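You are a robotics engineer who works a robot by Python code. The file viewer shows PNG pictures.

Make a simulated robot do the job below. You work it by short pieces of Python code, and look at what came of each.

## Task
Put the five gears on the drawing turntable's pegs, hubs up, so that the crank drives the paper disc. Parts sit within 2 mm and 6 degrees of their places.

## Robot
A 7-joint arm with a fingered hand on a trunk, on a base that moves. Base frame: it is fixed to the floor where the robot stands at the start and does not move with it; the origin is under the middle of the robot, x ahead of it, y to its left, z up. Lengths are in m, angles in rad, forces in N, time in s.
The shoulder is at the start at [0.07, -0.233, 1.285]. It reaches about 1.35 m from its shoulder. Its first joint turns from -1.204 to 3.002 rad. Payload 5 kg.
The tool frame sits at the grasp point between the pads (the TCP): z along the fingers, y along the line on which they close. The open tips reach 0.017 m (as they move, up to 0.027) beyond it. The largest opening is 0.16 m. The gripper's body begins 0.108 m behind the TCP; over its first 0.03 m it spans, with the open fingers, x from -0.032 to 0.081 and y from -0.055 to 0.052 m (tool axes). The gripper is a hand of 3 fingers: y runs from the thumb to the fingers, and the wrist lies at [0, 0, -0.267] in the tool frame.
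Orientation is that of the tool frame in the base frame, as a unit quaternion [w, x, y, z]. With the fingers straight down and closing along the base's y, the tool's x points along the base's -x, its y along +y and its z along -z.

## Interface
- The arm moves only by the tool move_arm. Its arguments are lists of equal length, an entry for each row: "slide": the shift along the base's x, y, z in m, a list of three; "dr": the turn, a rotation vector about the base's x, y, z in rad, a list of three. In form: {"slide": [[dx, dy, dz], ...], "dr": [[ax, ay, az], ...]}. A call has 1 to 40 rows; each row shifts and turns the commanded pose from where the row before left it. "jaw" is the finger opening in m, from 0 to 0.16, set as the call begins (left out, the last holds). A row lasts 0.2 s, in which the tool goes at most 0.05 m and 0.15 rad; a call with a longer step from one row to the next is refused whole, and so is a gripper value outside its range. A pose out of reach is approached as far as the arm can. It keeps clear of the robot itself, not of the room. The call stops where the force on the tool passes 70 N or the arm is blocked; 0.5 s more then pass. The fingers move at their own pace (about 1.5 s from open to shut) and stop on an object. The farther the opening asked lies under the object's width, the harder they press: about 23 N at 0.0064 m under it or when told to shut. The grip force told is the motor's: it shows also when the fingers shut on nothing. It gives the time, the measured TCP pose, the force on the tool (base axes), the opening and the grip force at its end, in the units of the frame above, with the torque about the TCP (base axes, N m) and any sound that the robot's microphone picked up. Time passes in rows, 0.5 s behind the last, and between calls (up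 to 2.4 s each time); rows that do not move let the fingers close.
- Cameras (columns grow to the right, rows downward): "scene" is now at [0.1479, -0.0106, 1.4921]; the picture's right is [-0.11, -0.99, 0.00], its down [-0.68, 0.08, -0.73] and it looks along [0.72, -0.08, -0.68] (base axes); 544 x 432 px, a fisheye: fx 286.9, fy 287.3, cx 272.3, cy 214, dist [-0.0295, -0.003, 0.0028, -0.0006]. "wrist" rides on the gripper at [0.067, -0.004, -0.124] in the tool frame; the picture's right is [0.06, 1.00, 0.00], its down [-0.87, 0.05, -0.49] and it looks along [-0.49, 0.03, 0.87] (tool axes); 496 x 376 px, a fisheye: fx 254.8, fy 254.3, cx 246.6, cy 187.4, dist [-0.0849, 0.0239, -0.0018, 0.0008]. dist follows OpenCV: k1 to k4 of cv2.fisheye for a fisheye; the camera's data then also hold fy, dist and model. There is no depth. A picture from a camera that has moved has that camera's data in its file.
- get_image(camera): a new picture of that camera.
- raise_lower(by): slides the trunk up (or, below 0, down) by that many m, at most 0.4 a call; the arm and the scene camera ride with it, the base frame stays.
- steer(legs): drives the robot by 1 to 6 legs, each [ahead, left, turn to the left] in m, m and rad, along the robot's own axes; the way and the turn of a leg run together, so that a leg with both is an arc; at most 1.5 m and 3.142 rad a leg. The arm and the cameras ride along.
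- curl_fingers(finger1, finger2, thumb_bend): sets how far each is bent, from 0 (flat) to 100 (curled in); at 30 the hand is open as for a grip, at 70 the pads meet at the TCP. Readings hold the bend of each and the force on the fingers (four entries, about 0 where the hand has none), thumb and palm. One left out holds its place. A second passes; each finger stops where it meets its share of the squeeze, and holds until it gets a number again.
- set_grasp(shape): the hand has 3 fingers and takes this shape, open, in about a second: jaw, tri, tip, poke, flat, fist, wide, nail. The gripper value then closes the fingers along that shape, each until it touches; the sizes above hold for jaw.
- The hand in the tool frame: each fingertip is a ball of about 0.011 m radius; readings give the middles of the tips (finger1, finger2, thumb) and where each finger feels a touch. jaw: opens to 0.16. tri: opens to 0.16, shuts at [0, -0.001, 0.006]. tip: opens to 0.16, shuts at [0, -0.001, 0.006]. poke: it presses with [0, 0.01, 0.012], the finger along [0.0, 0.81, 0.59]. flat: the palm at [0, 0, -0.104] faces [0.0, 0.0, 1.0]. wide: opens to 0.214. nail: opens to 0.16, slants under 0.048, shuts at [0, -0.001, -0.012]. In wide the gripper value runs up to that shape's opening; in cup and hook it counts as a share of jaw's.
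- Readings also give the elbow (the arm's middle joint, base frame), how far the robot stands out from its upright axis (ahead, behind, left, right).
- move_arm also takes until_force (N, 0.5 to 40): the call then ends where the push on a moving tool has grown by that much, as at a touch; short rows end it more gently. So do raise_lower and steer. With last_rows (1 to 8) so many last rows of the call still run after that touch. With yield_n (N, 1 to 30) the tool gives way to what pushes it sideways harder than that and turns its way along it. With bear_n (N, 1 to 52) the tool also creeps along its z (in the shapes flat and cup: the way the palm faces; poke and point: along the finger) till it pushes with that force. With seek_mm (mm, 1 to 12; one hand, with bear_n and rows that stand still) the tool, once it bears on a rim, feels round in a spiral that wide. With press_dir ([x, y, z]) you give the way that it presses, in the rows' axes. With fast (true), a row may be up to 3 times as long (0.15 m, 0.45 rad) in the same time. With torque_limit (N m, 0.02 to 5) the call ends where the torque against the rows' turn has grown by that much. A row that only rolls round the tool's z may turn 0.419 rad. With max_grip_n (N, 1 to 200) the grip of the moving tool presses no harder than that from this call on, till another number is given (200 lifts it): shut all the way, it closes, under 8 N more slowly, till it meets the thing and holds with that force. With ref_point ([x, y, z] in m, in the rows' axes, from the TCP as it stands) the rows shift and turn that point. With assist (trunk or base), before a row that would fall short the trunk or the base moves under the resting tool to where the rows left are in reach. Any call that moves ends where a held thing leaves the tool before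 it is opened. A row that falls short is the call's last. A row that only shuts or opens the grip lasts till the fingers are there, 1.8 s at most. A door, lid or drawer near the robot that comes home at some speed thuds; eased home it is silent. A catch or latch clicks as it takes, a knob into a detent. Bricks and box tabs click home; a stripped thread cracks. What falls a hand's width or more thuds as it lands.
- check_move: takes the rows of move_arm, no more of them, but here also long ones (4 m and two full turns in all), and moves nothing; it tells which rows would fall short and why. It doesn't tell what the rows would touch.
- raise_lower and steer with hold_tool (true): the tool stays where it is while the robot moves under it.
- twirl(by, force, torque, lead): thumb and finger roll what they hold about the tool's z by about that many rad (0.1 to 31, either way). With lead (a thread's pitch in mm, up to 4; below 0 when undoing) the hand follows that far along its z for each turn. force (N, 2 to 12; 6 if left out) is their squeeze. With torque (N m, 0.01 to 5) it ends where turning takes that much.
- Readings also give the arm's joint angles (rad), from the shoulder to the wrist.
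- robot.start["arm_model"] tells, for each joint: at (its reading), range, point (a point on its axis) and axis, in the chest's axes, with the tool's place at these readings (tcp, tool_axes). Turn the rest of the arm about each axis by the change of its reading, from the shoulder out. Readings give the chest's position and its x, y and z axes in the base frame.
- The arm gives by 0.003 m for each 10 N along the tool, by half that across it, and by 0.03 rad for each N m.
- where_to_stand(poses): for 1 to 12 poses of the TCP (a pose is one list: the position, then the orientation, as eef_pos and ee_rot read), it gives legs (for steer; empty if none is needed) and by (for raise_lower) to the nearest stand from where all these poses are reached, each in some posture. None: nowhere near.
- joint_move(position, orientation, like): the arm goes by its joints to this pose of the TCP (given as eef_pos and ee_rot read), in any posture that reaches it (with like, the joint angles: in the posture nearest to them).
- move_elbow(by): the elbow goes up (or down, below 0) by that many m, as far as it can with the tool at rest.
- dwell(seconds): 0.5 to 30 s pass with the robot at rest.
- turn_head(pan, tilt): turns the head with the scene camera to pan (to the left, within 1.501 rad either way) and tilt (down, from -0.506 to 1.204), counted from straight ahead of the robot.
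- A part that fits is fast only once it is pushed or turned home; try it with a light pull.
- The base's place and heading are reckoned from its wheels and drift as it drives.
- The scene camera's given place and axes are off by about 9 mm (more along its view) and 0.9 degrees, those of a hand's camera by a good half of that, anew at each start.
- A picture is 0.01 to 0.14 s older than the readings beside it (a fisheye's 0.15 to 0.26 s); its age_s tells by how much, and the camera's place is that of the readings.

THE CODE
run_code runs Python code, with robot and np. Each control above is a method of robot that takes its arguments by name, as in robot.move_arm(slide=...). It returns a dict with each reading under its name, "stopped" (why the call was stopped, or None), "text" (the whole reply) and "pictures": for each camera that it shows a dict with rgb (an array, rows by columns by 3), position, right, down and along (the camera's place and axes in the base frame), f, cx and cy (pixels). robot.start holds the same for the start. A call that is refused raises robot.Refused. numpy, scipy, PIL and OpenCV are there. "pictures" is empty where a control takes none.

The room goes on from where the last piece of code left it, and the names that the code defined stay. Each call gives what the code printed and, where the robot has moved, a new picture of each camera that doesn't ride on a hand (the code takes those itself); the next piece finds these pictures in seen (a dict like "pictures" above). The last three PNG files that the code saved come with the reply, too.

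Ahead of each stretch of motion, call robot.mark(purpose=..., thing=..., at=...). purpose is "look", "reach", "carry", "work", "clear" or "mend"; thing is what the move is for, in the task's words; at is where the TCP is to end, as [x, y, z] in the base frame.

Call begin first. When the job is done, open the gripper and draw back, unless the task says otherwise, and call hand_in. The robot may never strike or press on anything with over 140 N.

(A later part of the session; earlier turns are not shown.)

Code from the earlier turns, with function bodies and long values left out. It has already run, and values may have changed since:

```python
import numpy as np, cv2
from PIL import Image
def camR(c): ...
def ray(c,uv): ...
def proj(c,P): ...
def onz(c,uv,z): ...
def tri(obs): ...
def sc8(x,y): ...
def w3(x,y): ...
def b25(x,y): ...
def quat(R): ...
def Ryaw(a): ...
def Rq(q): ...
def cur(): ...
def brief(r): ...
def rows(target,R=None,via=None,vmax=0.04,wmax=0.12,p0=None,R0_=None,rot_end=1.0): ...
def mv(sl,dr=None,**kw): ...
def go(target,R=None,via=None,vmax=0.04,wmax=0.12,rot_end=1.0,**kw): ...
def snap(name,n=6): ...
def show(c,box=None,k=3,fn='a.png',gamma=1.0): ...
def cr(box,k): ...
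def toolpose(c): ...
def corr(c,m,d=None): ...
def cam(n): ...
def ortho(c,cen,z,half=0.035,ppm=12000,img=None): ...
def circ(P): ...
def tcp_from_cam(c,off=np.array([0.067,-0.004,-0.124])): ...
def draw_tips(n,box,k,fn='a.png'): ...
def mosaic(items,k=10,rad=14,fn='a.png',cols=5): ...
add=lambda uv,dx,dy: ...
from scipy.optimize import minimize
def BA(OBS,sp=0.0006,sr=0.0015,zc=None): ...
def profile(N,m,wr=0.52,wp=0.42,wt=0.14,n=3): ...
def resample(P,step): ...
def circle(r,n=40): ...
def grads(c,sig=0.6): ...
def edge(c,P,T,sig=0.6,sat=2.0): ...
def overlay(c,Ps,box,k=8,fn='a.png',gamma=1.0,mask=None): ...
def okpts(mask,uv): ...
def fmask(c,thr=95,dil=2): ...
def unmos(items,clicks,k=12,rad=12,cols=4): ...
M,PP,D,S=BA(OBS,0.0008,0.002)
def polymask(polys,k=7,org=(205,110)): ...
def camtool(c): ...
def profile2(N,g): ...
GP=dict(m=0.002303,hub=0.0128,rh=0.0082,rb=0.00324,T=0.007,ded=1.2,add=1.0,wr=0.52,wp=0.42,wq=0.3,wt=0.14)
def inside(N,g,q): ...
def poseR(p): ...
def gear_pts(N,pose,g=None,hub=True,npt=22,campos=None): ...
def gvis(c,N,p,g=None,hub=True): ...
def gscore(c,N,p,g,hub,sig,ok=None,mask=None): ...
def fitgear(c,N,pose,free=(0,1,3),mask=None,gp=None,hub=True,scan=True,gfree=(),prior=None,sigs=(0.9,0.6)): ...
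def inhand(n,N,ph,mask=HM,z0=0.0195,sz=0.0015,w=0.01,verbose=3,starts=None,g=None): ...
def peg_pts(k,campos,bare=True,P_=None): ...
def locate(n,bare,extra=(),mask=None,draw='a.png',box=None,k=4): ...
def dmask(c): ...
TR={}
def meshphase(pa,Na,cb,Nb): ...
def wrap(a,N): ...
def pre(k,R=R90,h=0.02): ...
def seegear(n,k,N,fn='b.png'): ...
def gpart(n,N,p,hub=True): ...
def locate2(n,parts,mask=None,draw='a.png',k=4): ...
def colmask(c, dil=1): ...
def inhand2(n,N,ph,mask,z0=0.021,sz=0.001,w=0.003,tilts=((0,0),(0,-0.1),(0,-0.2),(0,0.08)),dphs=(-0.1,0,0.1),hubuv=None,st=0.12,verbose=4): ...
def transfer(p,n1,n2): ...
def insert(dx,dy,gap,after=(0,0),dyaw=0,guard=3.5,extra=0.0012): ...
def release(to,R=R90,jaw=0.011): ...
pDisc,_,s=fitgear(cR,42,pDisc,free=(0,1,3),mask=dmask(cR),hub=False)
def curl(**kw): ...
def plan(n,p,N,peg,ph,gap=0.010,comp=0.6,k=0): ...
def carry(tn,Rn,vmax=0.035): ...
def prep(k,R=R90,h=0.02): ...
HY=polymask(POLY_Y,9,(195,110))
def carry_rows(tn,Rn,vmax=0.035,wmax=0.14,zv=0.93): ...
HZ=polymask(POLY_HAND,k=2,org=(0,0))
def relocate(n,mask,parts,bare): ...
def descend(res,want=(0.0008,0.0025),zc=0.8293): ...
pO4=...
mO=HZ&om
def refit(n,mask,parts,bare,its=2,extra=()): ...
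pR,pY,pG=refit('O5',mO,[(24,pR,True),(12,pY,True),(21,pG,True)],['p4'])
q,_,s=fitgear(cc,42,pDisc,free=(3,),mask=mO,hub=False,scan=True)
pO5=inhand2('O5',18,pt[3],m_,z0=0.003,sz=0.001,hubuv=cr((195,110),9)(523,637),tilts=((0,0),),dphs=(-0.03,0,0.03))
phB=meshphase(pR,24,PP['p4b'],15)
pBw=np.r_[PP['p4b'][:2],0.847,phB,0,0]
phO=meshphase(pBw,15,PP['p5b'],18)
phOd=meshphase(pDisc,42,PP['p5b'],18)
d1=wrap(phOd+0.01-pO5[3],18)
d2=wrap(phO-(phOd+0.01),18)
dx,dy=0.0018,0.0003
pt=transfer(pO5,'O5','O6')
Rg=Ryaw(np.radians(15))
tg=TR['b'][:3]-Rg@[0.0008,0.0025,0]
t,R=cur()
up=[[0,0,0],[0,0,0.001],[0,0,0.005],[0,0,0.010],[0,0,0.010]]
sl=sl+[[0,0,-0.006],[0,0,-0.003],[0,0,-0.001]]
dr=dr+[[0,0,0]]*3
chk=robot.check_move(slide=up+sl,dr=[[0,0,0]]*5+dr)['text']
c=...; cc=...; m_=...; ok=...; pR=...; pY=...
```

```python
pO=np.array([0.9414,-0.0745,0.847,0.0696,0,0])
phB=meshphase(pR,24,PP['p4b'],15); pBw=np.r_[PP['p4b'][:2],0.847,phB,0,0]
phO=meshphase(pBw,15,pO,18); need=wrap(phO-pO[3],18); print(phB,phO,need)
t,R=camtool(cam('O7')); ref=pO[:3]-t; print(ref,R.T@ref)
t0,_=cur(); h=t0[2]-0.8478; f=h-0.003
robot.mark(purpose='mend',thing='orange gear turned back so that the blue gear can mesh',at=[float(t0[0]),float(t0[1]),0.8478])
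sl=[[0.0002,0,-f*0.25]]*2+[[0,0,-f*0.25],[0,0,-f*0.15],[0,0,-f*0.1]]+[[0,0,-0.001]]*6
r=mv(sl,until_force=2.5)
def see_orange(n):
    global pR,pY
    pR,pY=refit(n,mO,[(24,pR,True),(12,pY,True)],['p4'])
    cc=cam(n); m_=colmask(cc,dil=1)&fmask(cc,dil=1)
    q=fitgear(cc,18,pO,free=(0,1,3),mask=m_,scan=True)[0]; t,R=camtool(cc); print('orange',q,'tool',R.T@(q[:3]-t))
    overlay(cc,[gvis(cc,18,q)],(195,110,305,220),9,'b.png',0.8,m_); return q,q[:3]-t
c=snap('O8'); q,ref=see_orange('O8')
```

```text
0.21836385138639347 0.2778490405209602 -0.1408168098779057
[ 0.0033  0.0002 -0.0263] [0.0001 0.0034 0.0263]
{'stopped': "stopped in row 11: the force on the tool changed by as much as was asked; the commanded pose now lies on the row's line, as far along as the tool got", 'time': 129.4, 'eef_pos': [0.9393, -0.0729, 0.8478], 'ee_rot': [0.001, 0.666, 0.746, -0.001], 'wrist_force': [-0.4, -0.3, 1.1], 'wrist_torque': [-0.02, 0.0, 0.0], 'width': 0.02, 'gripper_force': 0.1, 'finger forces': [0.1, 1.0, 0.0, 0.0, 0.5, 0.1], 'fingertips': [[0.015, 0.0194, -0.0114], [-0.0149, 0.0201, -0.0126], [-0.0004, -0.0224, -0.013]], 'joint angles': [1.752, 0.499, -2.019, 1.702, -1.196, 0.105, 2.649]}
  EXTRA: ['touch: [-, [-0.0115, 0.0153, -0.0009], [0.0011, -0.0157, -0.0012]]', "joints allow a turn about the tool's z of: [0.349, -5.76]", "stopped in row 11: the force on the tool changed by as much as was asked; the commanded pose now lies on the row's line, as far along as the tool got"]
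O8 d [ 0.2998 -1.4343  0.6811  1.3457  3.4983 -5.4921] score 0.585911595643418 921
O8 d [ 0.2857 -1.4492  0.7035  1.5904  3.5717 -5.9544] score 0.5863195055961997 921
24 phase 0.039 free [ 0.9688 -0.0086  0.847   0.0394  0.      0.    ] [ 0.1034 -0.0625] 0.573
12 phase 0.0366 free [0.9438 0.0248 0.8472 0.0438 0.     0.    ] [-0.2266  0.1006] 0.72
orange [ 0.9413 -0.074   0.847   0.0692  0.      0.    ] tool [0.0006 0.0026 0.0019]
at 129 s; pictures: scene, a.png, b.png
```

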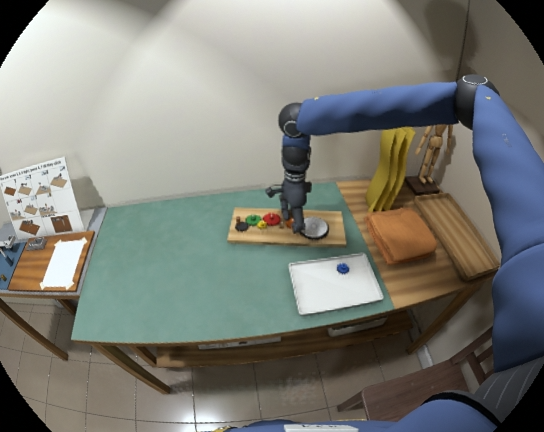

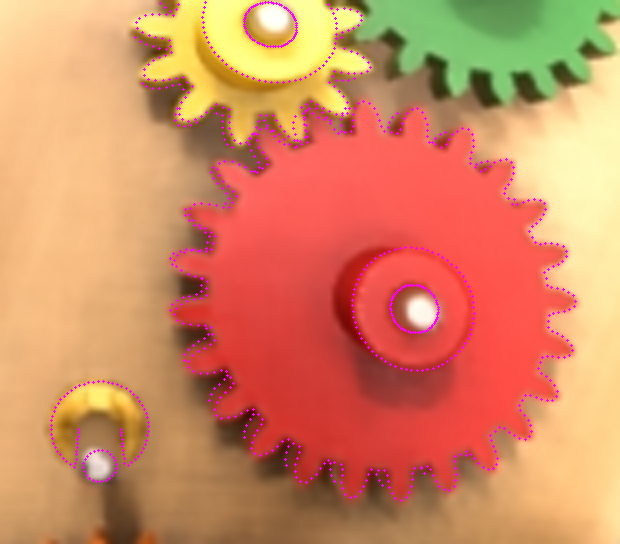

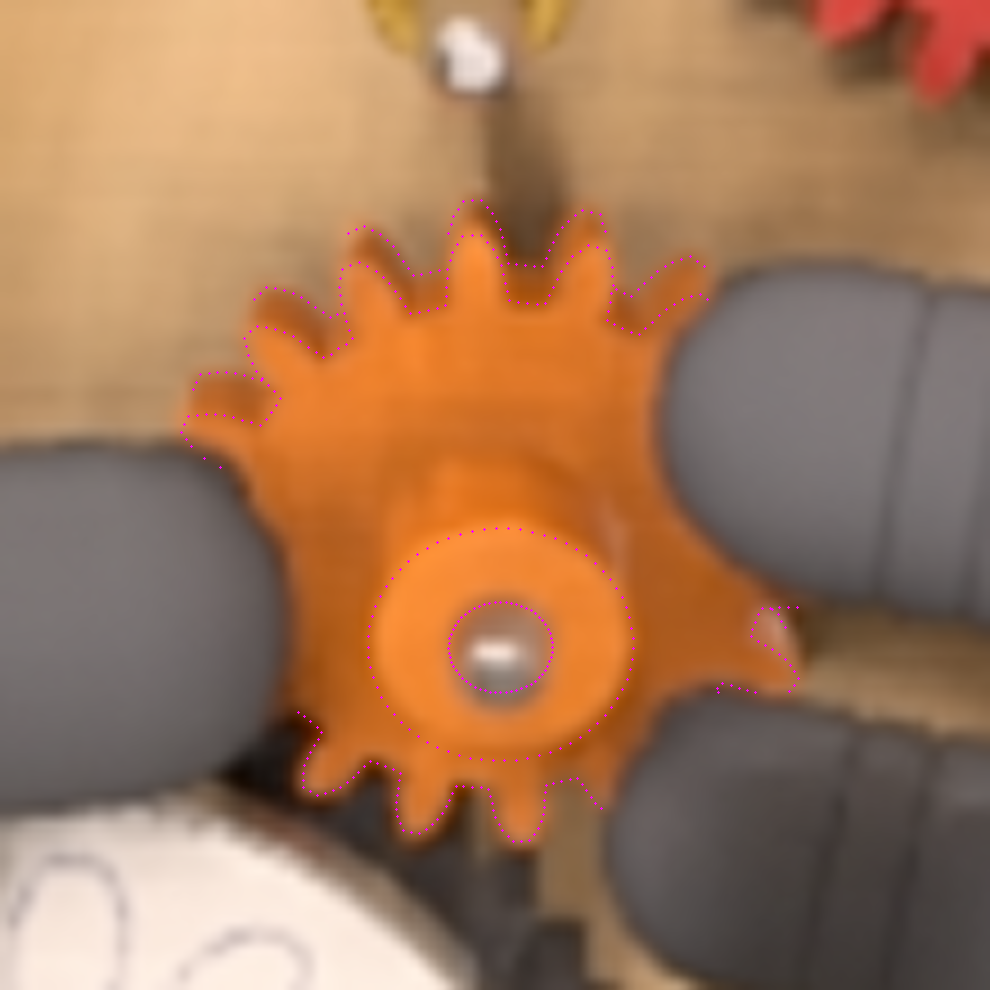

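```python
pO=q.copy(); phB=meshphase(pR,24,PP['p4b'],15); pBw=np.r_[PP['p4b'][:2],0.847,phB,0,0]
phO=meshphase(pBw,15,pO,18); need=wrap(phO-pO[3],18); print(phB,phO,need)
a=need-0.01
r=mv([[0,0,-0.0003],[0,0,0],[0,0,0],[0,0,0],[0,0,0]],[[0,0,a*w] for w in(0.1,0.25,0.3,0.25,0.1)],ref_point=[float(ref[0]),float(ref[1]),0],torque_limit=0.3)
c=snap('O9'); q,ref=see_orange('O9'); print('left',wrap(phO-q[3],18))
```

```text
0.22117635138639402 0.2768707463631573 -0.1413911340107348
{'stopped': None, 'time': 131.5, 'eef_pos': [0.9391, -0.073, 0.8478], 'ee_rot': [-0.002, 0.721, 0.693, 0.001], 'wrist_force': [1.2, -0.2, 1.6], 'wrist_torque': [0.02, -0.03, 0.0], 'width': 0.0205, 'gripper_force': 0.1, 'finger forces': [0.2, 1.4, 0.0, 0.0, 0.1, 0.1], 'fingertips': [[0.0145, 0.0208, -0.0117], [-0.0149, 0.0202, -0.0122], [-0.0004, -0.0224, -0.013]], 'joint angles': [1.737, 0.508, -1.995, 1.698, -1.213, 0.096, 2.791]}
  EXTRA: ['touch: [-, [-0.011, 0.0143, -0.0013], -]', "joints allow a turn about the tool's z of: [0.175, -5.934]"]
O9 d [ 0.4143 -0.3253 -0.3526  4.0991  2.0057 -6.2619] score 0.5744463097840179 853
O9 d [ 0.4232 -0.35   -0.3167  4.225   2.2055 -6.0731] score 0.5752304742492412 853
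24 phase 0.0392 free [ 0.9688 -0.0085  0.847   0.0391  0.      0.    ] [0.1487 0.0475] 0.564
12 phase 0.0273 free [0.9438 0.0247 0.8472 0.0372 0.     0.    ] [-0.1999 -0.0267] 0.686
orange [ 0.9415 -0.074   0.847   0.068   0.      0.    ] tool [0.001  0.0028 0.0014]
left -0.14024372562563972
at 131 s; pictures: scene, a.png, b.png
```

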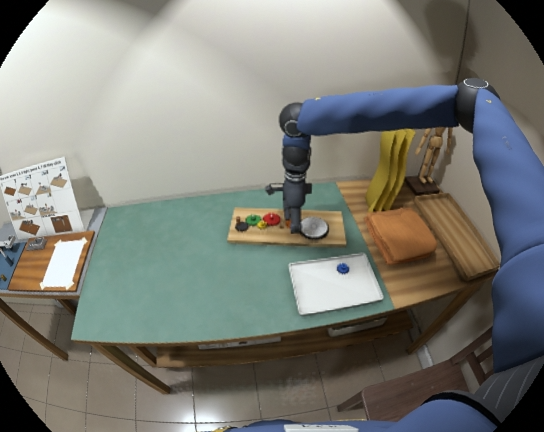

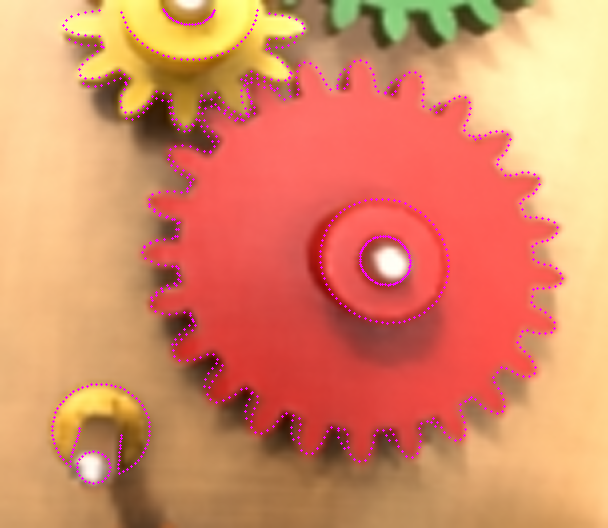

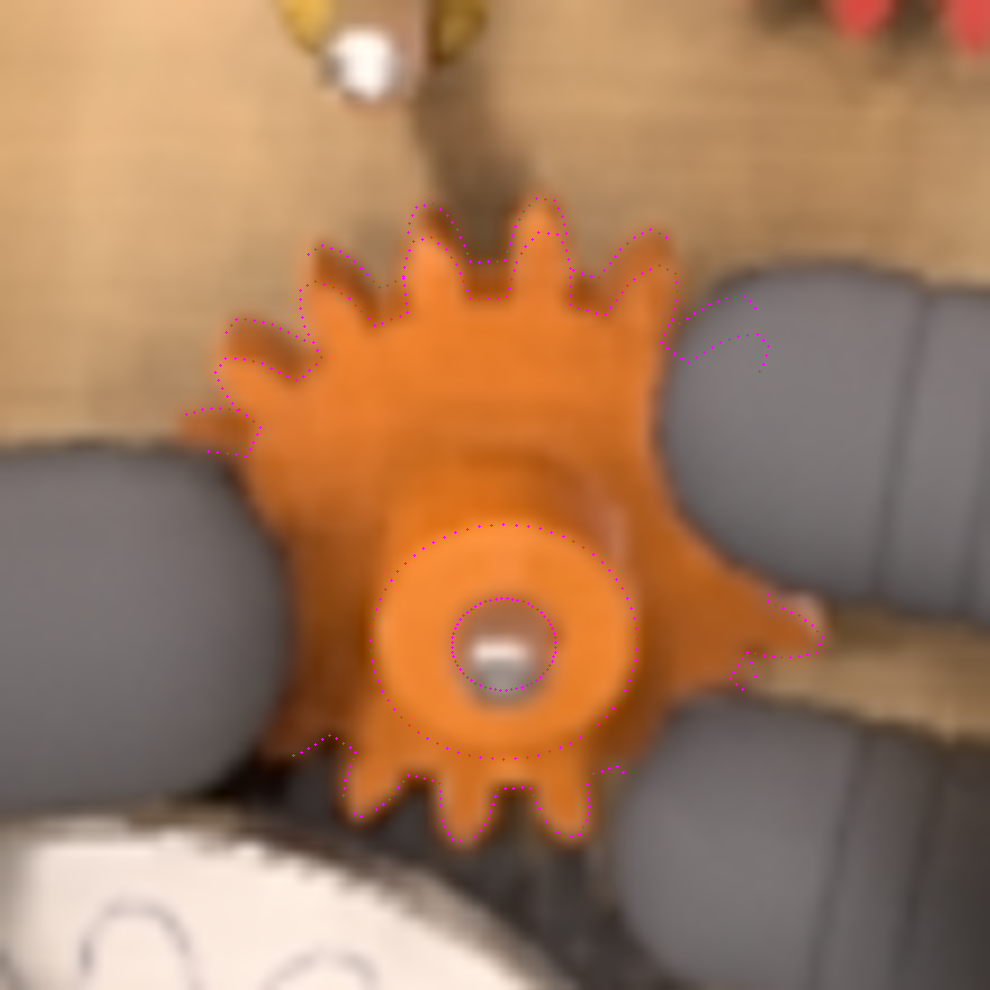

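```python
def rect(n,ctr,z,half=0.06,px=600):
    c=cam(n); g=np.linspace(half,-half,px); X,Y=np.meshgrid(g,g,indexing='ij')
    P=np.c_[X.ravel()+ctr[0],Y.ravel()+ctr[1],np.full(X.size,z)]
    uv=proj(c,P).astype(np.float32).reshape(px,px,2)
    return cv2.remap(c['avg'],uv[...,0],uv[...,1],cv2.INTER_CUBIC).clip(0,255)
ims=[rect(n,pDisc[:2],0.8515,px=480) for n in ('Z','O5','O6','O7','O8','O9')]
Image.fromarray(np.vstack([np.hstack(ims[:3]),np.hstack(ims[3:])]).astype(np.uint8)).save('a.png')
for n in ('O5','O6','O7','O8','O9'):
    cc=cam(n); th=np.linspace(0,2*np.pi,1440,endpoint=False)
    P=np.c_[pDisc[0]+0.0495*np.cos(th),pDisc[1]+0.0495*np.sin(th),np.full(len(th),0.847)]
    uv=proj(cc,P); ok=okpts(HZ,uv)&(np.sin(th)<0.1)&(np.cos(th)>-0.3)
    g=cv2.remap(cc['avg'].mean(2).astype(np.float32),uv[:,0].astype(np.float32)[None],uv[:,1].astype(np.float32)[None],cv2.INTER_CUBIC)[0]
    from scipy.ndimage import gaussian_filter1d as gf
    g=g-gf(g,25,mode='wrap'); z=(-g[ok]*np.exp(1j*42*th[ok])).mean(); print(n,np.angle(z)/42,abs(z),ok.sum())
```

```text
O5 -0.007927387383913463 18.384258517704993 415
O6 -0.034368535523714286 14.060545631413198 452
O7 0.03463093956427476 17.966647952026943 452
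O8 0.03413335230904093 13.713127804004863 452
O9 0.04624511590064135 14.121715095073524 452
at 131 s; pictures: a.png
```

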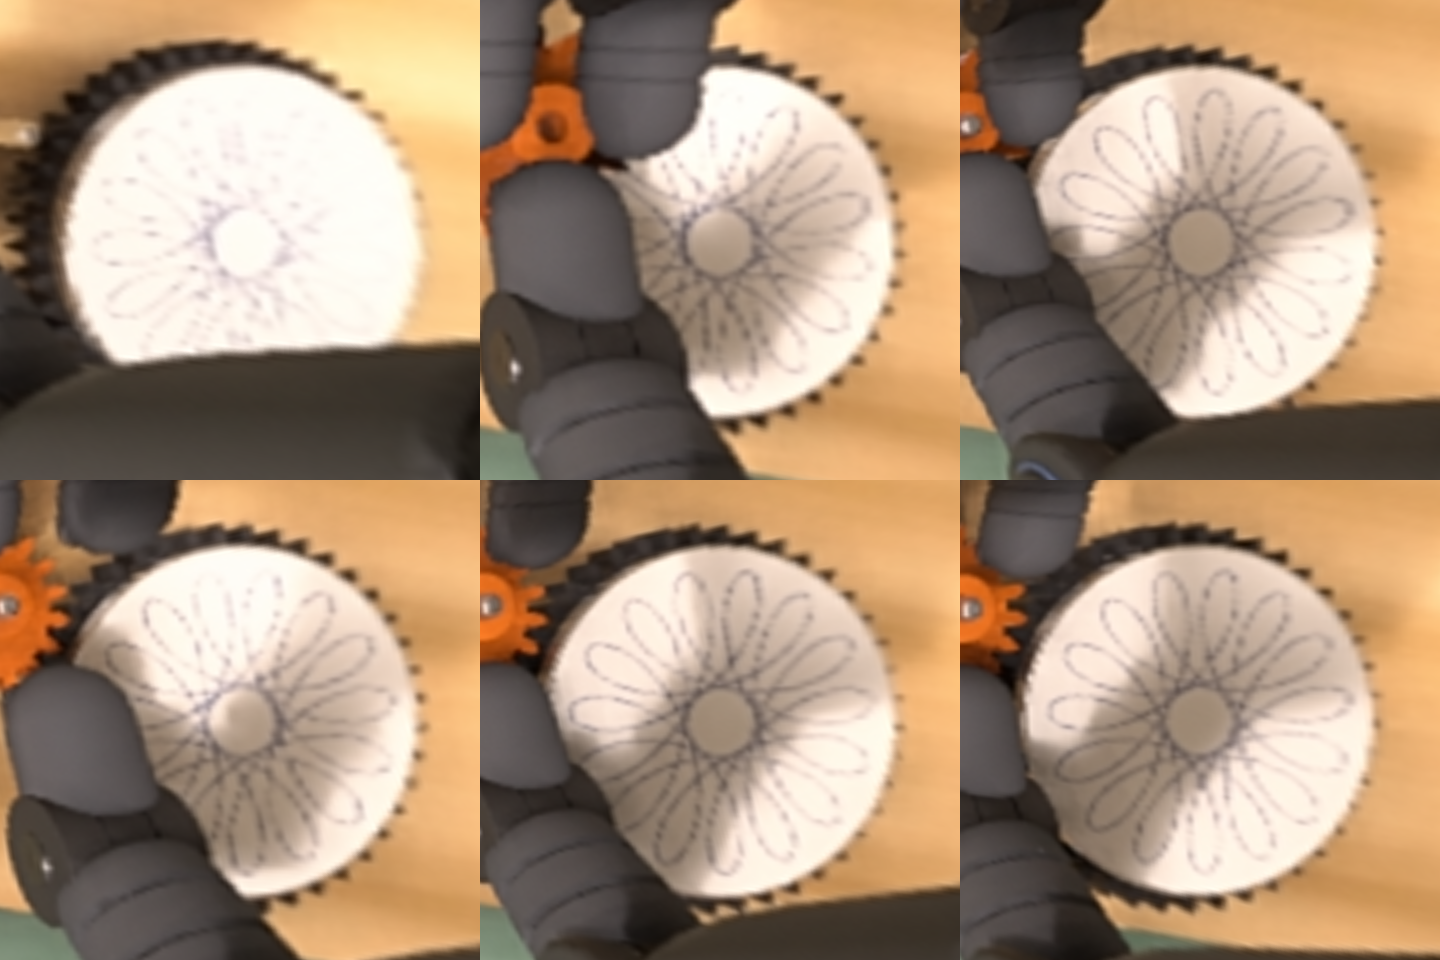

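```python
robot.mark(purpose='mend',thing='orange gear hub, to set its teeth for the blue gear',at=[0.9383,-0.0724,0.8485])
r=mv([[-0.0007,0.0006,0.0007]]+[[0,0,0]]*5,jaw=0.0,max_grip_n=8)
c=snap('O10'); pR,pY=refit('O10',mO,[(24,pR,True),(12,pY,True)],['p4'])
cc=cam('O10'); m_=colmask(cc,dil=1)&HY
q=fitgear(cc,18,pO,free=(0,1,3),mask=m_,scan=True)[0]; t,R=camtool(cc); print('orange',q,'tool',R.T@(q[:3]-t))
overlay(cc,[gvis(cc,18,q)],(195,110,305,220),9,'b.png',0.8,m_);
```

```text
{'stopped': None, 'time': 133.2, 'eef_pos': [0.9381, -0.0732, 0.8474], 'ee_rot': [-0.002, 0.721, 0.693, 0.001], 'wrist_force': [-1.1, 0.2, 0.1], 'wrist_torque': [0.04, 0.01, -0.02], 'width': 0.0021, 'gripper_force': 7.9, 'finger forces': [2.2, 4.1, 0.1, 0.1, 5.4, 0.0], 'fingertips': [[0.0151, 0.0087, -0.0127], [-0.0149, 0.0117, -0.0125], [0.0003, -0.0134, -0.014]], 'joint angles': [1.735, 0.508, -1.993, 1.702, -1.213, 0.096, 2.794]}
  EXTRA: ['mean force: [0.28, 0.09, 0.99]', 'touch: [[0.0063, 0.0067, -0.0119], [-0.0078, 0.0057, -0.0121], [-0.0016, -0.0049, -0.013]]', "joints allow a turn about the tool's z of: [0.175, -5.934]"]
O10 d [ 0.9413 -1.2341  0.2356  1.6902  2.2782 -6.2767] score 0.5700920967501591 881
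O10 d [ 0.8929 -1.2489  0.162   1.855   1.8704 -6.7294] score 0.5706632940794096 881
24 phase 0.0366 free [ 0.9688 -0.0085  0.847   0.0364  0.      0.    ] [0.1264 0.0257] 0.559
12 phase 0.031 free [0.9439 0.0248 0.8472 0.0359 0.     0.    ] [-0.1101  0.0512] 0.683
orange [ 0.9411 -0.0743  0.847   0.0213  0.      0.    ] tool [0.0002 0.0042 0.0015]
at 133 s; pictures: scene, a.png, b.png
```

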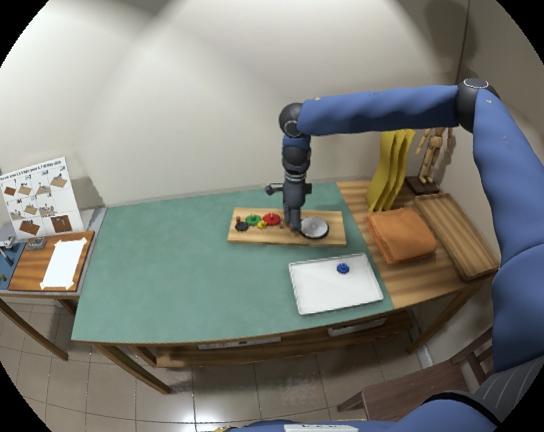

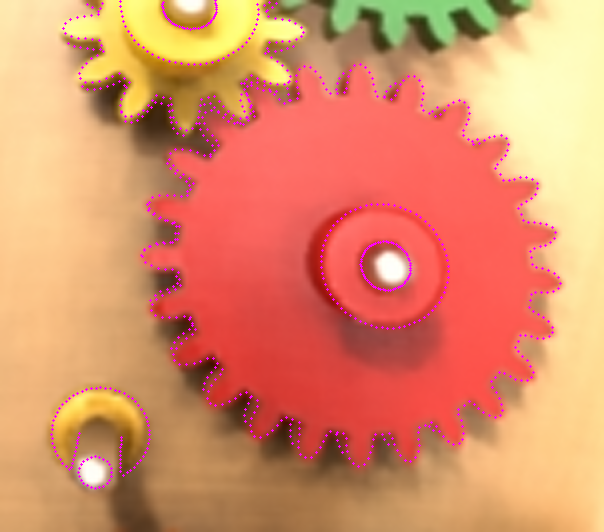

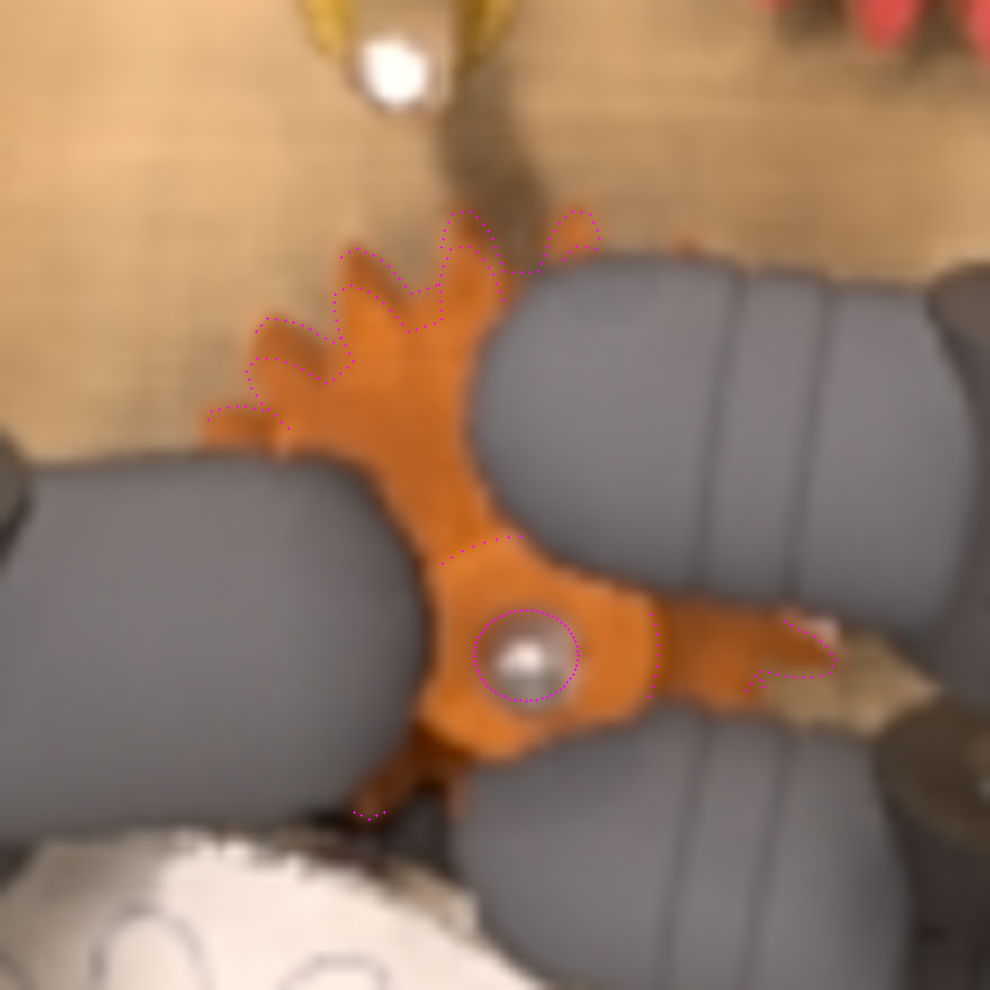

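```python
phB=meshphase(pR,24,PP['p4b'],15); pBw=np.r_[PP['p4b'][:2],0.847,phB,0,0]
phO=meshphase(pBw,15,pO,18); a=wrap(phO-q[3],18)-0.06; print(phO,a)
ref=q[:3]-t
sl_=[[0,0,0]]*5; dr_=[[0,0,a*w] for w in(0.15,0.25,0.3,0.2,0.1)]
chk=robot.check_move(slide=sl_,dr=dr_)['text']; print(chk)
if 'every row is in reach' in chk:
    r=mv(sl_,dr_,ref_point=[float(ref[0]),float(ref[1]),0],torque_limit=0.3)
    c=snap('O11'); pR,pY=refit('O11',mO,[(24,pR,True),(12,pY,True)],['p4'])
    cc=cam('O11'); m_=colmask(cc,dil=1)&HY
    q=fitgear(cc,18,pO,free=(0,1,3),mask=m_,scan=True)[0]; t,R=camtool(cc); print('orange',q,'tool',R.T@(q[:3]-t),'left',wrap(phO-q[3],18))
    overlay(cc,[gvis(cc,18,q)],(195,110,305,220),9,'c.png',0.8,m_)
    if abs(wrap(phO-q[3],18)-0.06)<0.04:
        robot.mark(purpose='clear',thing='orange gear',at=[0.938,-0.073,0.850])
        r=mv([[0,0,0],[0,0,0.001],[0,0,0.0015]],jaw=0.02)
        c=snap('O12'); q,ref=see_orange('O12'); print('left',wrap(phO-q[3],18))
```

```text
0.2737457463631579 -0.15658388143894594
every row is in reach
fingertips at the last pose, as now bent (base frame): [[0.95, -0.06, 0.861], [0.946, -0.089, 0.86], [0.925, -0.07, 0.862]]
{'stopped': None, 'time': 134.5, 'eef_pos': [0.9387, -0.0724, 0.8489], 'ee_rot': [-0.003, 0.773, 0.634, 0.0], 'wrist_force': [-0.2, -0.9, 1.8], 'wrist_torque': [-0.02, -0.04, 0.01], 'width': 0.0015, 'gripper_force': 8.3, 'finger forces': [2.6, 6.3, 0.1, 0.0, 6.5, 0.1], 'fingertips': [[0.0151, 0.0087, -0.0127], [-0.0157, 0.0098, -0.012], [0.0003, -0.0134, -0.014]], 'joint angles': [1.719, 0.513, -1.969, 1.696, -1.23, 0.089, 2.943]}
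  EXTRA: ['touch: [[0.007, 0.0077, -0.0116], [-0.0097, 0.0072, -0.0101], [-0.002, -0.0048, -0.0133]]', "joints allow a turn about the tool's z of: [0.0, -6.109]"]
O11 d [-1.1387 -0.0036  0.3982  2.1698  1.9753  5.9289] score 0.55049356415415 838
O11 d [-1.1823 -0.0301  0.4114  2.3276  1.6707  5.4747] score 0.5503617611506626 837
24 phase 0.0351 free [ 0.9687 -0.0085  0.847   0.0349  0.      0.    ] [ 0.047  -0.0469] 0.55
12 phase 0.0341 free [0.9441 0.0248 0.8472 0.0367 0.     0.    ] [0.0171 0.1031] 0.616
orange [ 0.941  -0.0742  0.847   0.2222  0.      0.    ] tool [0.0002 0.0044 0.0015] left 0.051573722448595816
{'stopped': None, 'time': 136.4, 'eef_pos': [0.9376, -0.0719, 0.8493], 'ee_rot': [-0.003, 0.774, 0.634, 0.0], 'wrist_force': [-0.2, 0.3, -0.8], 'wrist_torque': [0.01, 0.02, -0.02], 'width': 0.0208, 'gripper_force': 0.0, 'finger forces': [0.1, 0.1, 0.0, 0.0, 0.0, 0.0], 'fingertips': [[0.0155, 0.0198, -0.0109], [-0.0153, 0.0207, -0.0121], [0.0002, -0.0203, -0.0135]], 'joint angles': [1.721, 0.513, -1.965, 1.698, -1.234, 0.091, 2.943]}
  EXTRA: ["joints allow a turn about the tool's z of: [0.0, -6.109]"]
O12 d [ 1.3917  0.2375  0.4938  4.6799 -0.0325 -8.8335] score 0.5438603623837407 841
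O12 d [ 1.431   0.2288  0.4718  4.7298  0.133  -8.0036] score 0.5439142857113576 842
24 phase 0.0378 free [ 0.9688 -0.0085  0.847   0.0381  0.      0.    ] [0.1314 0.0273] 0.541
12 phase 0.0372 free [0.9439 0.0247 0.8472 0.0381 0.     0.    ] [-0.1218 -0.0211] 0.618
orange [ 0.9411 -0.074   0.847   0.2267  0.      0.    ] tool [-0.0002  0.0039  0.0036]
left 0.04700887421702801
at 136 s; pictures: scene, c.png, a.png, b.png
```

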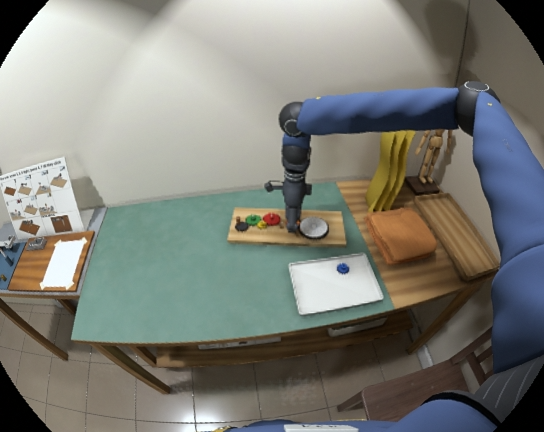

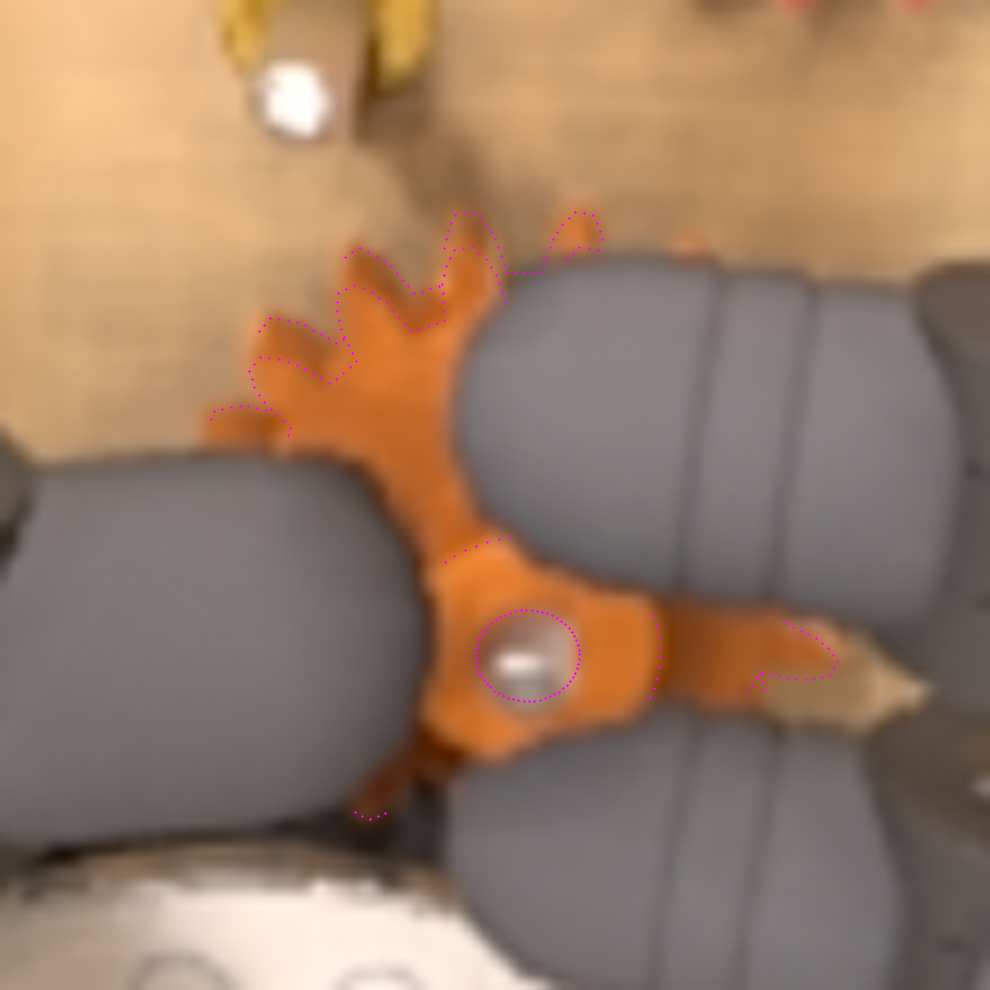

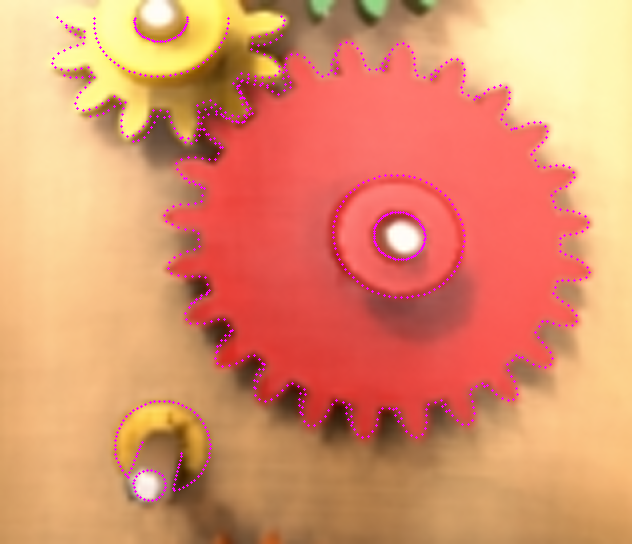

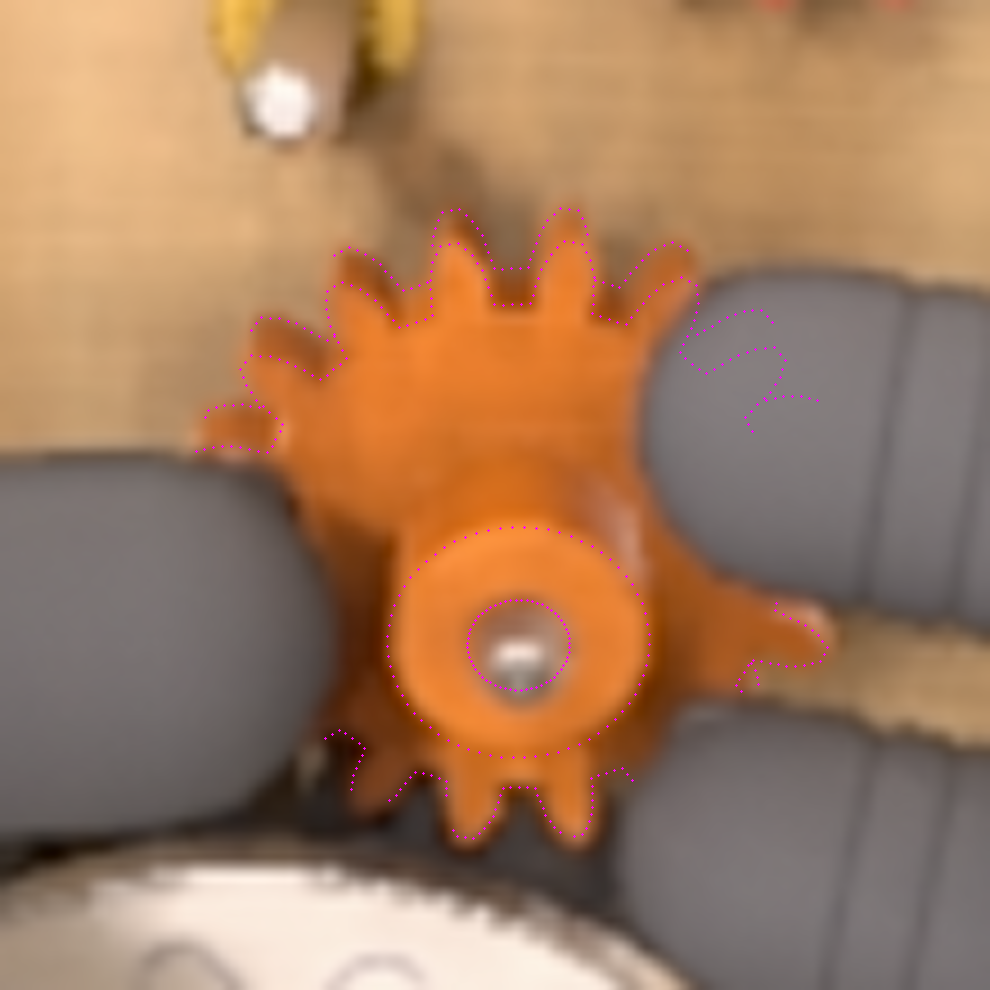

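```python
print(GP)
def polar(n):
    cc=cam(n); th=np.linspace(0,2*np.pi,1440,endpoint=False); rr=np.linspace(0.022,0.040,37)
    # centre from the paper's rim
    P=np.stack([pDisc[0]+rr[:,None]*np.cos(th),pDisc[1]+rr[:,None]*np.sin(th),np.full((37,1440),0.8515)],-1).reshape(-1,3)
    uv=proj(cc,P).astype(np.float32).reshape(37,1440,2)
    g=cv2.remap(cc['avg'].mean(2).astype(np.float32),uv[...,0],uv[...,1],cv2.INTER_CUBIC)
    ok=cv2.erode((cv2.blur(g,(15,3))>125).astype(np.uint8),np.ones((5,41),np.uint8))>0
    g=(g-cv2.blur(g,(41,1)))*ok; return g
g0=polar('O8')
for n in ('O5','O6','O7','O9','O10','O11','O12'):
    g=polar(n); s=[(g*np.roll(g0,k,1)).sum() for k in range(-40,41)]; k=int(np.argmax(s)); print(n,(k-40)*2*np.pi/1440)
```

```text
{'m': 0.002303, 'hub': 0.0126, 'rh': 0.0082, 'rb': 0.0032, 'T': 0.0074, 'ded': 1.1, 'add': 0.88, 'wr': 0.57, 'wp': 0.47, 'wq': 0.36, 'wt': 0.16}
O5 0.11344640137963143
O6 0.08290313946973064
O7 0.0
O9 0.004363323129985824
O10 0.02181661564992912
O11 0.08290313946973064
O12 0.0916297857297023
at 136 s; pictures: none, as the robot has not moved
```

```python
def fitpeg(c,k):
    P,T=peg_pts(k,c['position'])
    def f(x): return -edge(c,P+[x[0]*1e-3,x[1]*1e-3,0],T,0.6)[0].mean()
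    o=minimize(f,[0,0],method='Nelder-Mead',options=dict(initial_simplex=[[0,0],[.4,0],[0,.4]],xatol=.005,fatol=1e-6)); return PP[k+'b'][:2]+o.x*1e-3
for n,ph in (('O7',0.069),('O8',0.069),('O9',0.068),('O12',0.227)):
    cc=cam(n); m_=colmask(cc,dil=1)&fmask(cc,dil=1)
    o_=fitgear(cc,18,np.r_[pO[:3],ph,0,0],mask=m_,scan=False)[0]; r_=fitgear(cc,24,pR,mask=mO,scan=False)[0]; b_=fitpeg(cc,'p4')
    pb=np.r_[b_,0.847,meshphase(r_,24,b_,15),0,0]; w=meshphase(pb,15,o_,18)
    print(n,'p4',b_,'red',r_[[0,1,3]],'or',o_[[0,1,3]],'blue',round(pb[3],4),'want',round(w,4),'left',round(wrap(w-o_[3],18),4), 'd',np.hypot(*(r_[:2]-b_)),np.hypot(*(o_[:2]-b_)))
```

```text
O7 p4 [ 0.9332 -0.0368] red [ 0.9688 -0.0085  0.0408] or [ 0.9415 -0.0742  0.0691] blue 0.2115 want 0.3077 left -0.1105 d 0.045464129291158235 0.03836997917775012
O8 p4 [ 0.9331 -0.0369] red [ 0.9688 -0.0086  0.0395] or [ 0.9413 -0.074   0.0691] blue 0.2118 want 0.3121 left -0.106 d 0.04558634196629246 0.0380829530213782
O9 p4 [ 0.9334 -0.0368] red [ 0.9689 -0.0084  0.0393] or [ 0.9415 -0.074   0.0681] blue 0.2212 want 0.2951 left -0.122 d 0.045398020825994756 0.03815883421389081
O12 p4 [ 0.9331 -0.0365] red [ 0.9688 -0.0085  0.0381] or [ 0.9411 -0.074   0.227 ] blue 0.2045 want 0.3046 left 0.0777 d 0.04543719447867053 0.03828872617873159
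at 136 s; pictures: none, as the robot has not moved
```

```python
phO=0.288
def held_orange(n,fn='c.png'):
    global pR,pY
    c=snap(n); pR,pY=refit(n,mO,[(24,pR,True),(12,pY,True)],['p4'])
    cc=cam(n); m_=colmask(cc,dil=1)&HY
    q=fitgear(cc,18,pO,free=(0,1,3),mask=m_,scan=True)[0]; t,R=camtool(cc); print('orange',q,'tool',R.T@(q[:3]-t),'left',wrap(phO-q[3],18))
    overlay(cc,[gvis(cc,18,q)],(195,110,305,220),9,fn,0.8,m_); return q,q[:3]-t
robot.mark(purpose='mend',thing='orange gear hub, to set its teeth for the blue gear',at=[0.9376,-0.0719,0.8483])
r=mv([[0,-0.0002,-0.0012]]+[[0,0,0]]*5,jaw=0.0,max_grip_n=4)
q,ref=held_orange('O13')
```

```text
{'stopped': None, 'time': 137.9, 'eef_pos': [0.9372, -0.0724, 0.8487], 'ee_rot': [-0.003, 0.774, 0.634, 0.0], 'wrist_force': [0.4, 0.6, -0.5], 'wrist_torque': [-0.02, 0.0, -0.01], 'width': 0.0029, 'gripper_force': 3.1, 'finger forces': [1.2, 1.9, 0.1, 0.0, 1.6, 0.1], 'fingertips': [[0.0149, 0.0098, -0.0116], [-0.0145, 0.0119, -0.0117], [0.0003, -0.0138, -0.0142]], 'joint angles': [1.719, 0.515, -1.965, 1.698, -1.234, 0.089, 2.943]}
  EXTRA: ['mean force: [0.04, -0.03, -0.03]', 'touch: [[0.006, 0.0069, -0.0123], [-0.0068, 0.0066, -0.0111], [-0.0025, -0.0038, -0.013]]', "joints allow a turn about the tool's z of: [0.0, -6.109]"]
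O13 d [ 1.5461  0.9066 -0.1237  2.8788  4.8097 -4.9313] score 0.5388938823171433 836
O13 d [ 1.5531  0.9643 -0.1187  2.3994  4.7286 -4.1392] score 0.5396532778423251 836
24 phase 0.0405 free [ 0.969  -0.0084  0.847   0.0406  0.      0.    ] [0.2563 0.0841] 0.534
12 phase 0.0403 free [0.944  0.0247 0.8472 0.0414 0.     0.    ] [-0.028   0.0151] 0.612
orange [ 0.9415 -0.0744  0.847   0.2025  0.      0.    ] tool [-0.0003  0.0046  0.0028] left 0.0855098368255657
at 138 s; pictures: scene, a.png, c.png
```

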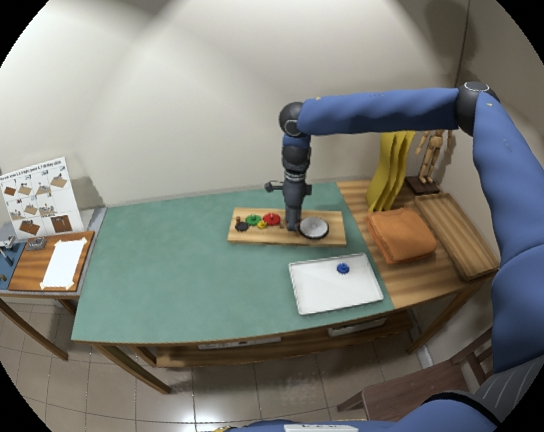

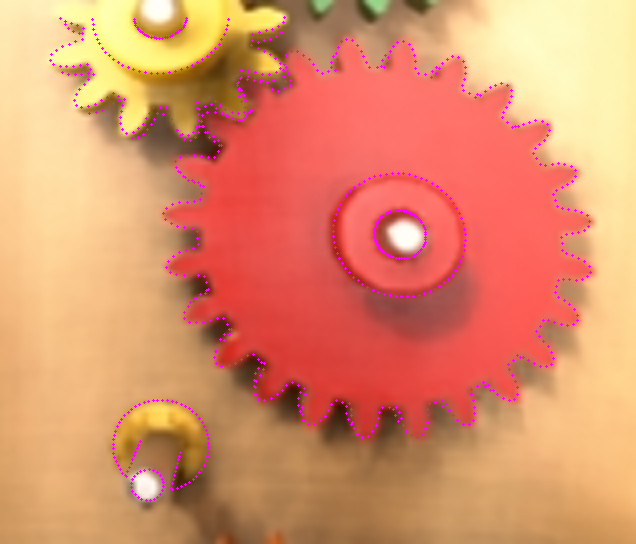

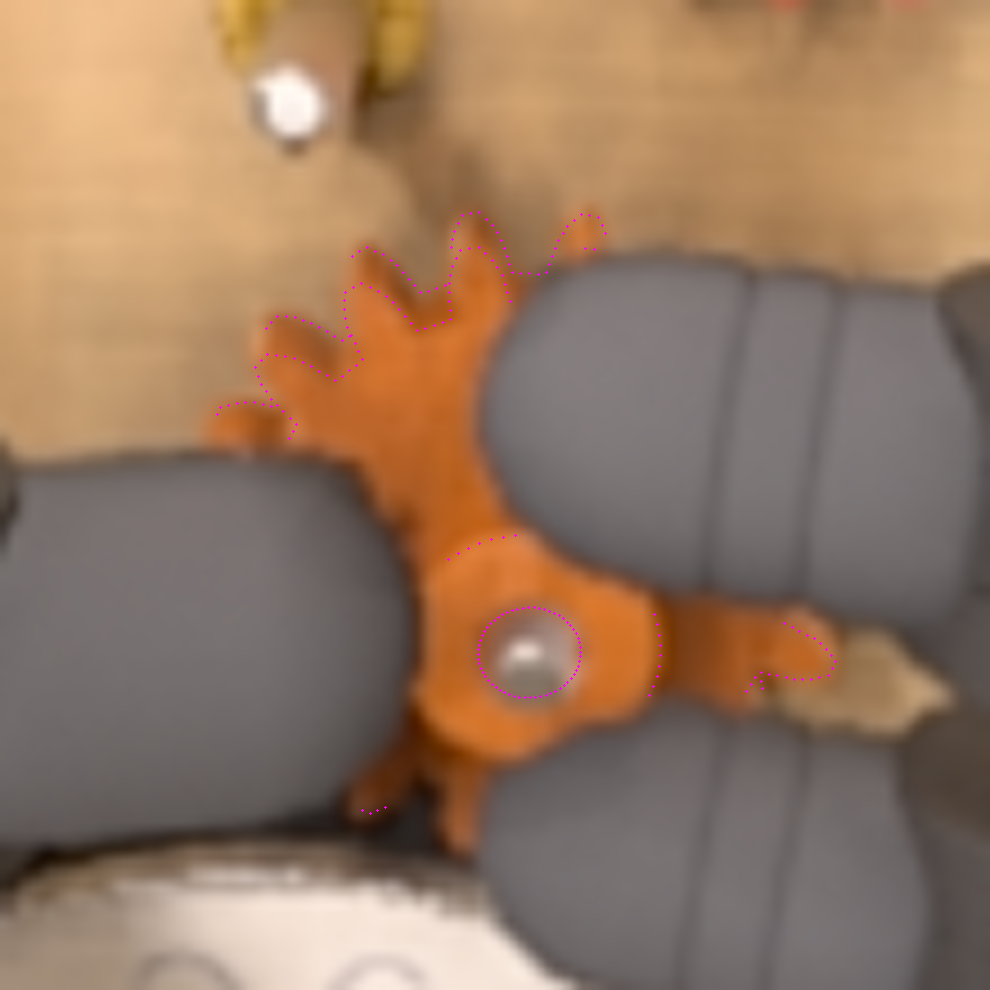

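```python
a=0.082
r=mv([[0,0,0]]*4,[[0,0,a*w] for w in(0.25,0.35,0.25,0.15)],ref_point=[float(ref[0]),float(ref[1]),0],torque_limit=0.3)
q,ref=held_orange('O14')
if abs(wrap(phO-q[3],18)-0.008)<0.025:
    robot.mark(purpose='clear',thing='orange gear',at=[0.9372,-0.0724,0.851])
    r=mv([[0,0,0],[0,0,0.001],[0,0,0.0015]],jaw=0.02)
    c=snap('O15'); q,ref=see_orange('O15'); print('left',wrap(phO-q[3],18))
```

```text
{'stopped': None, 'time': 139.1, 'eef_pos': [0.9371, -0.0718, 0.8491], 'ee_rot': [-0.001, 0.746, 0.666, 0.0], 'wrist_force': [0.1, -0.2, 0.7], 'wrist_torque': [0.02, 0.02, -0.02], 'width': 0.0024, 'gripper_force': 3.4, 'finger forces': [1.3, 2.1, 0.1, 0.0, 1.9, 0.0], 'fingertips': [[0.0149, 0.0098, -0.0116], [-0.0145, 0.0119, -0.0117], [0.0003, -0.0138, -0.0142]], 'joint angles': [1.728, 0.508, -1.984, 1.7, -1.222, 0.089, 2.866]}
  EXTRA: ['touch: [[0.0061, 0.0069, -0.012], [-0.0077, 0.0072, -0.0121], [-0.0016, -0.0036, -0.0126]]', "joints allow a turn about the tool's z of: [0.175, -5.934]"]
O14 d [  1.6437  -1.1168   1.4045   3.1697   0.1709 -11.561 ] score 0.5571758529161664 865
O14 d [  1.6968  -1.083    1.4431   2.9377   0.6747 -11.7747] score 0.5578564676446666 865
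24 phase 0.0401 free [ 0.9688 -0.0084  0.847   0.0401  0.      0.    ] [0.1466 0.0921] 0.562
12 phase 0.0329 free [0.9439 0.0246 0.8472 0.0359 0.     0.    ] [-0.1128 -0.053 ] 0.645
orange [ 0.9414 -0.0745  0.847   0.2878  0.      0.    ] tool [0.    0.004 0.003] left 0.00019258596477517154
{'stopped': None, 'time': 140.9, 'eef_pos': [0.9372, -0.0728, 0.8515], 'ee_rot': [-0.001, 0.746, 0.666, 0.0], 'wrist_force': [1.4, -0.6, -0.7], 'wrist_torque': [-0.01, 0.0, -0.03], 'width': 0.0207, 'gripper_force': 0.1, 'finger forces': [0.0, 0.1, 0.1, 0.0, 0.0, 0.1], 'fingertips': [[0.0154, 0.0198, -0.0118], [-0.0155, 0.0213, -0.0109], [0.0001, -0.0223, -0.0135]], 'joint angles': [1.731, 0.51, -1.981, 1.703, -1.223, 0.091, 2.866]}
  EXTRA: ["joints allow a turn about the tool's z of: [0.175, -5.934]"]
O15 d [-0.2401  0.1037 -0.4854  3.6238  1.9322 -4.0821] score 0.5658980426901231 855
O15 d [-0.2013  0.0815 -0.6355  3.8497  1.9515 -4.5053] score 0.5661970403730832 855
24 phase 0.0382 free [ 0.9688 -0.0085  0.847   0.0388  0.      0.    ] [0.1447 0.018 ] 0.567
12 phase 0.0372 free [0.9438 0.0247 0.8472 0.0438 0.     0.    ] [-0.2197  0.0415] 0.647
orange [ 0.9411 -0.0741  0.847   0.2522  0.      0.    ] tool [0.0007 0.0048 0.0045]
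left 0.03577400653776852
at 141 s; pictures: scene, c.png, a.png, b.png
```

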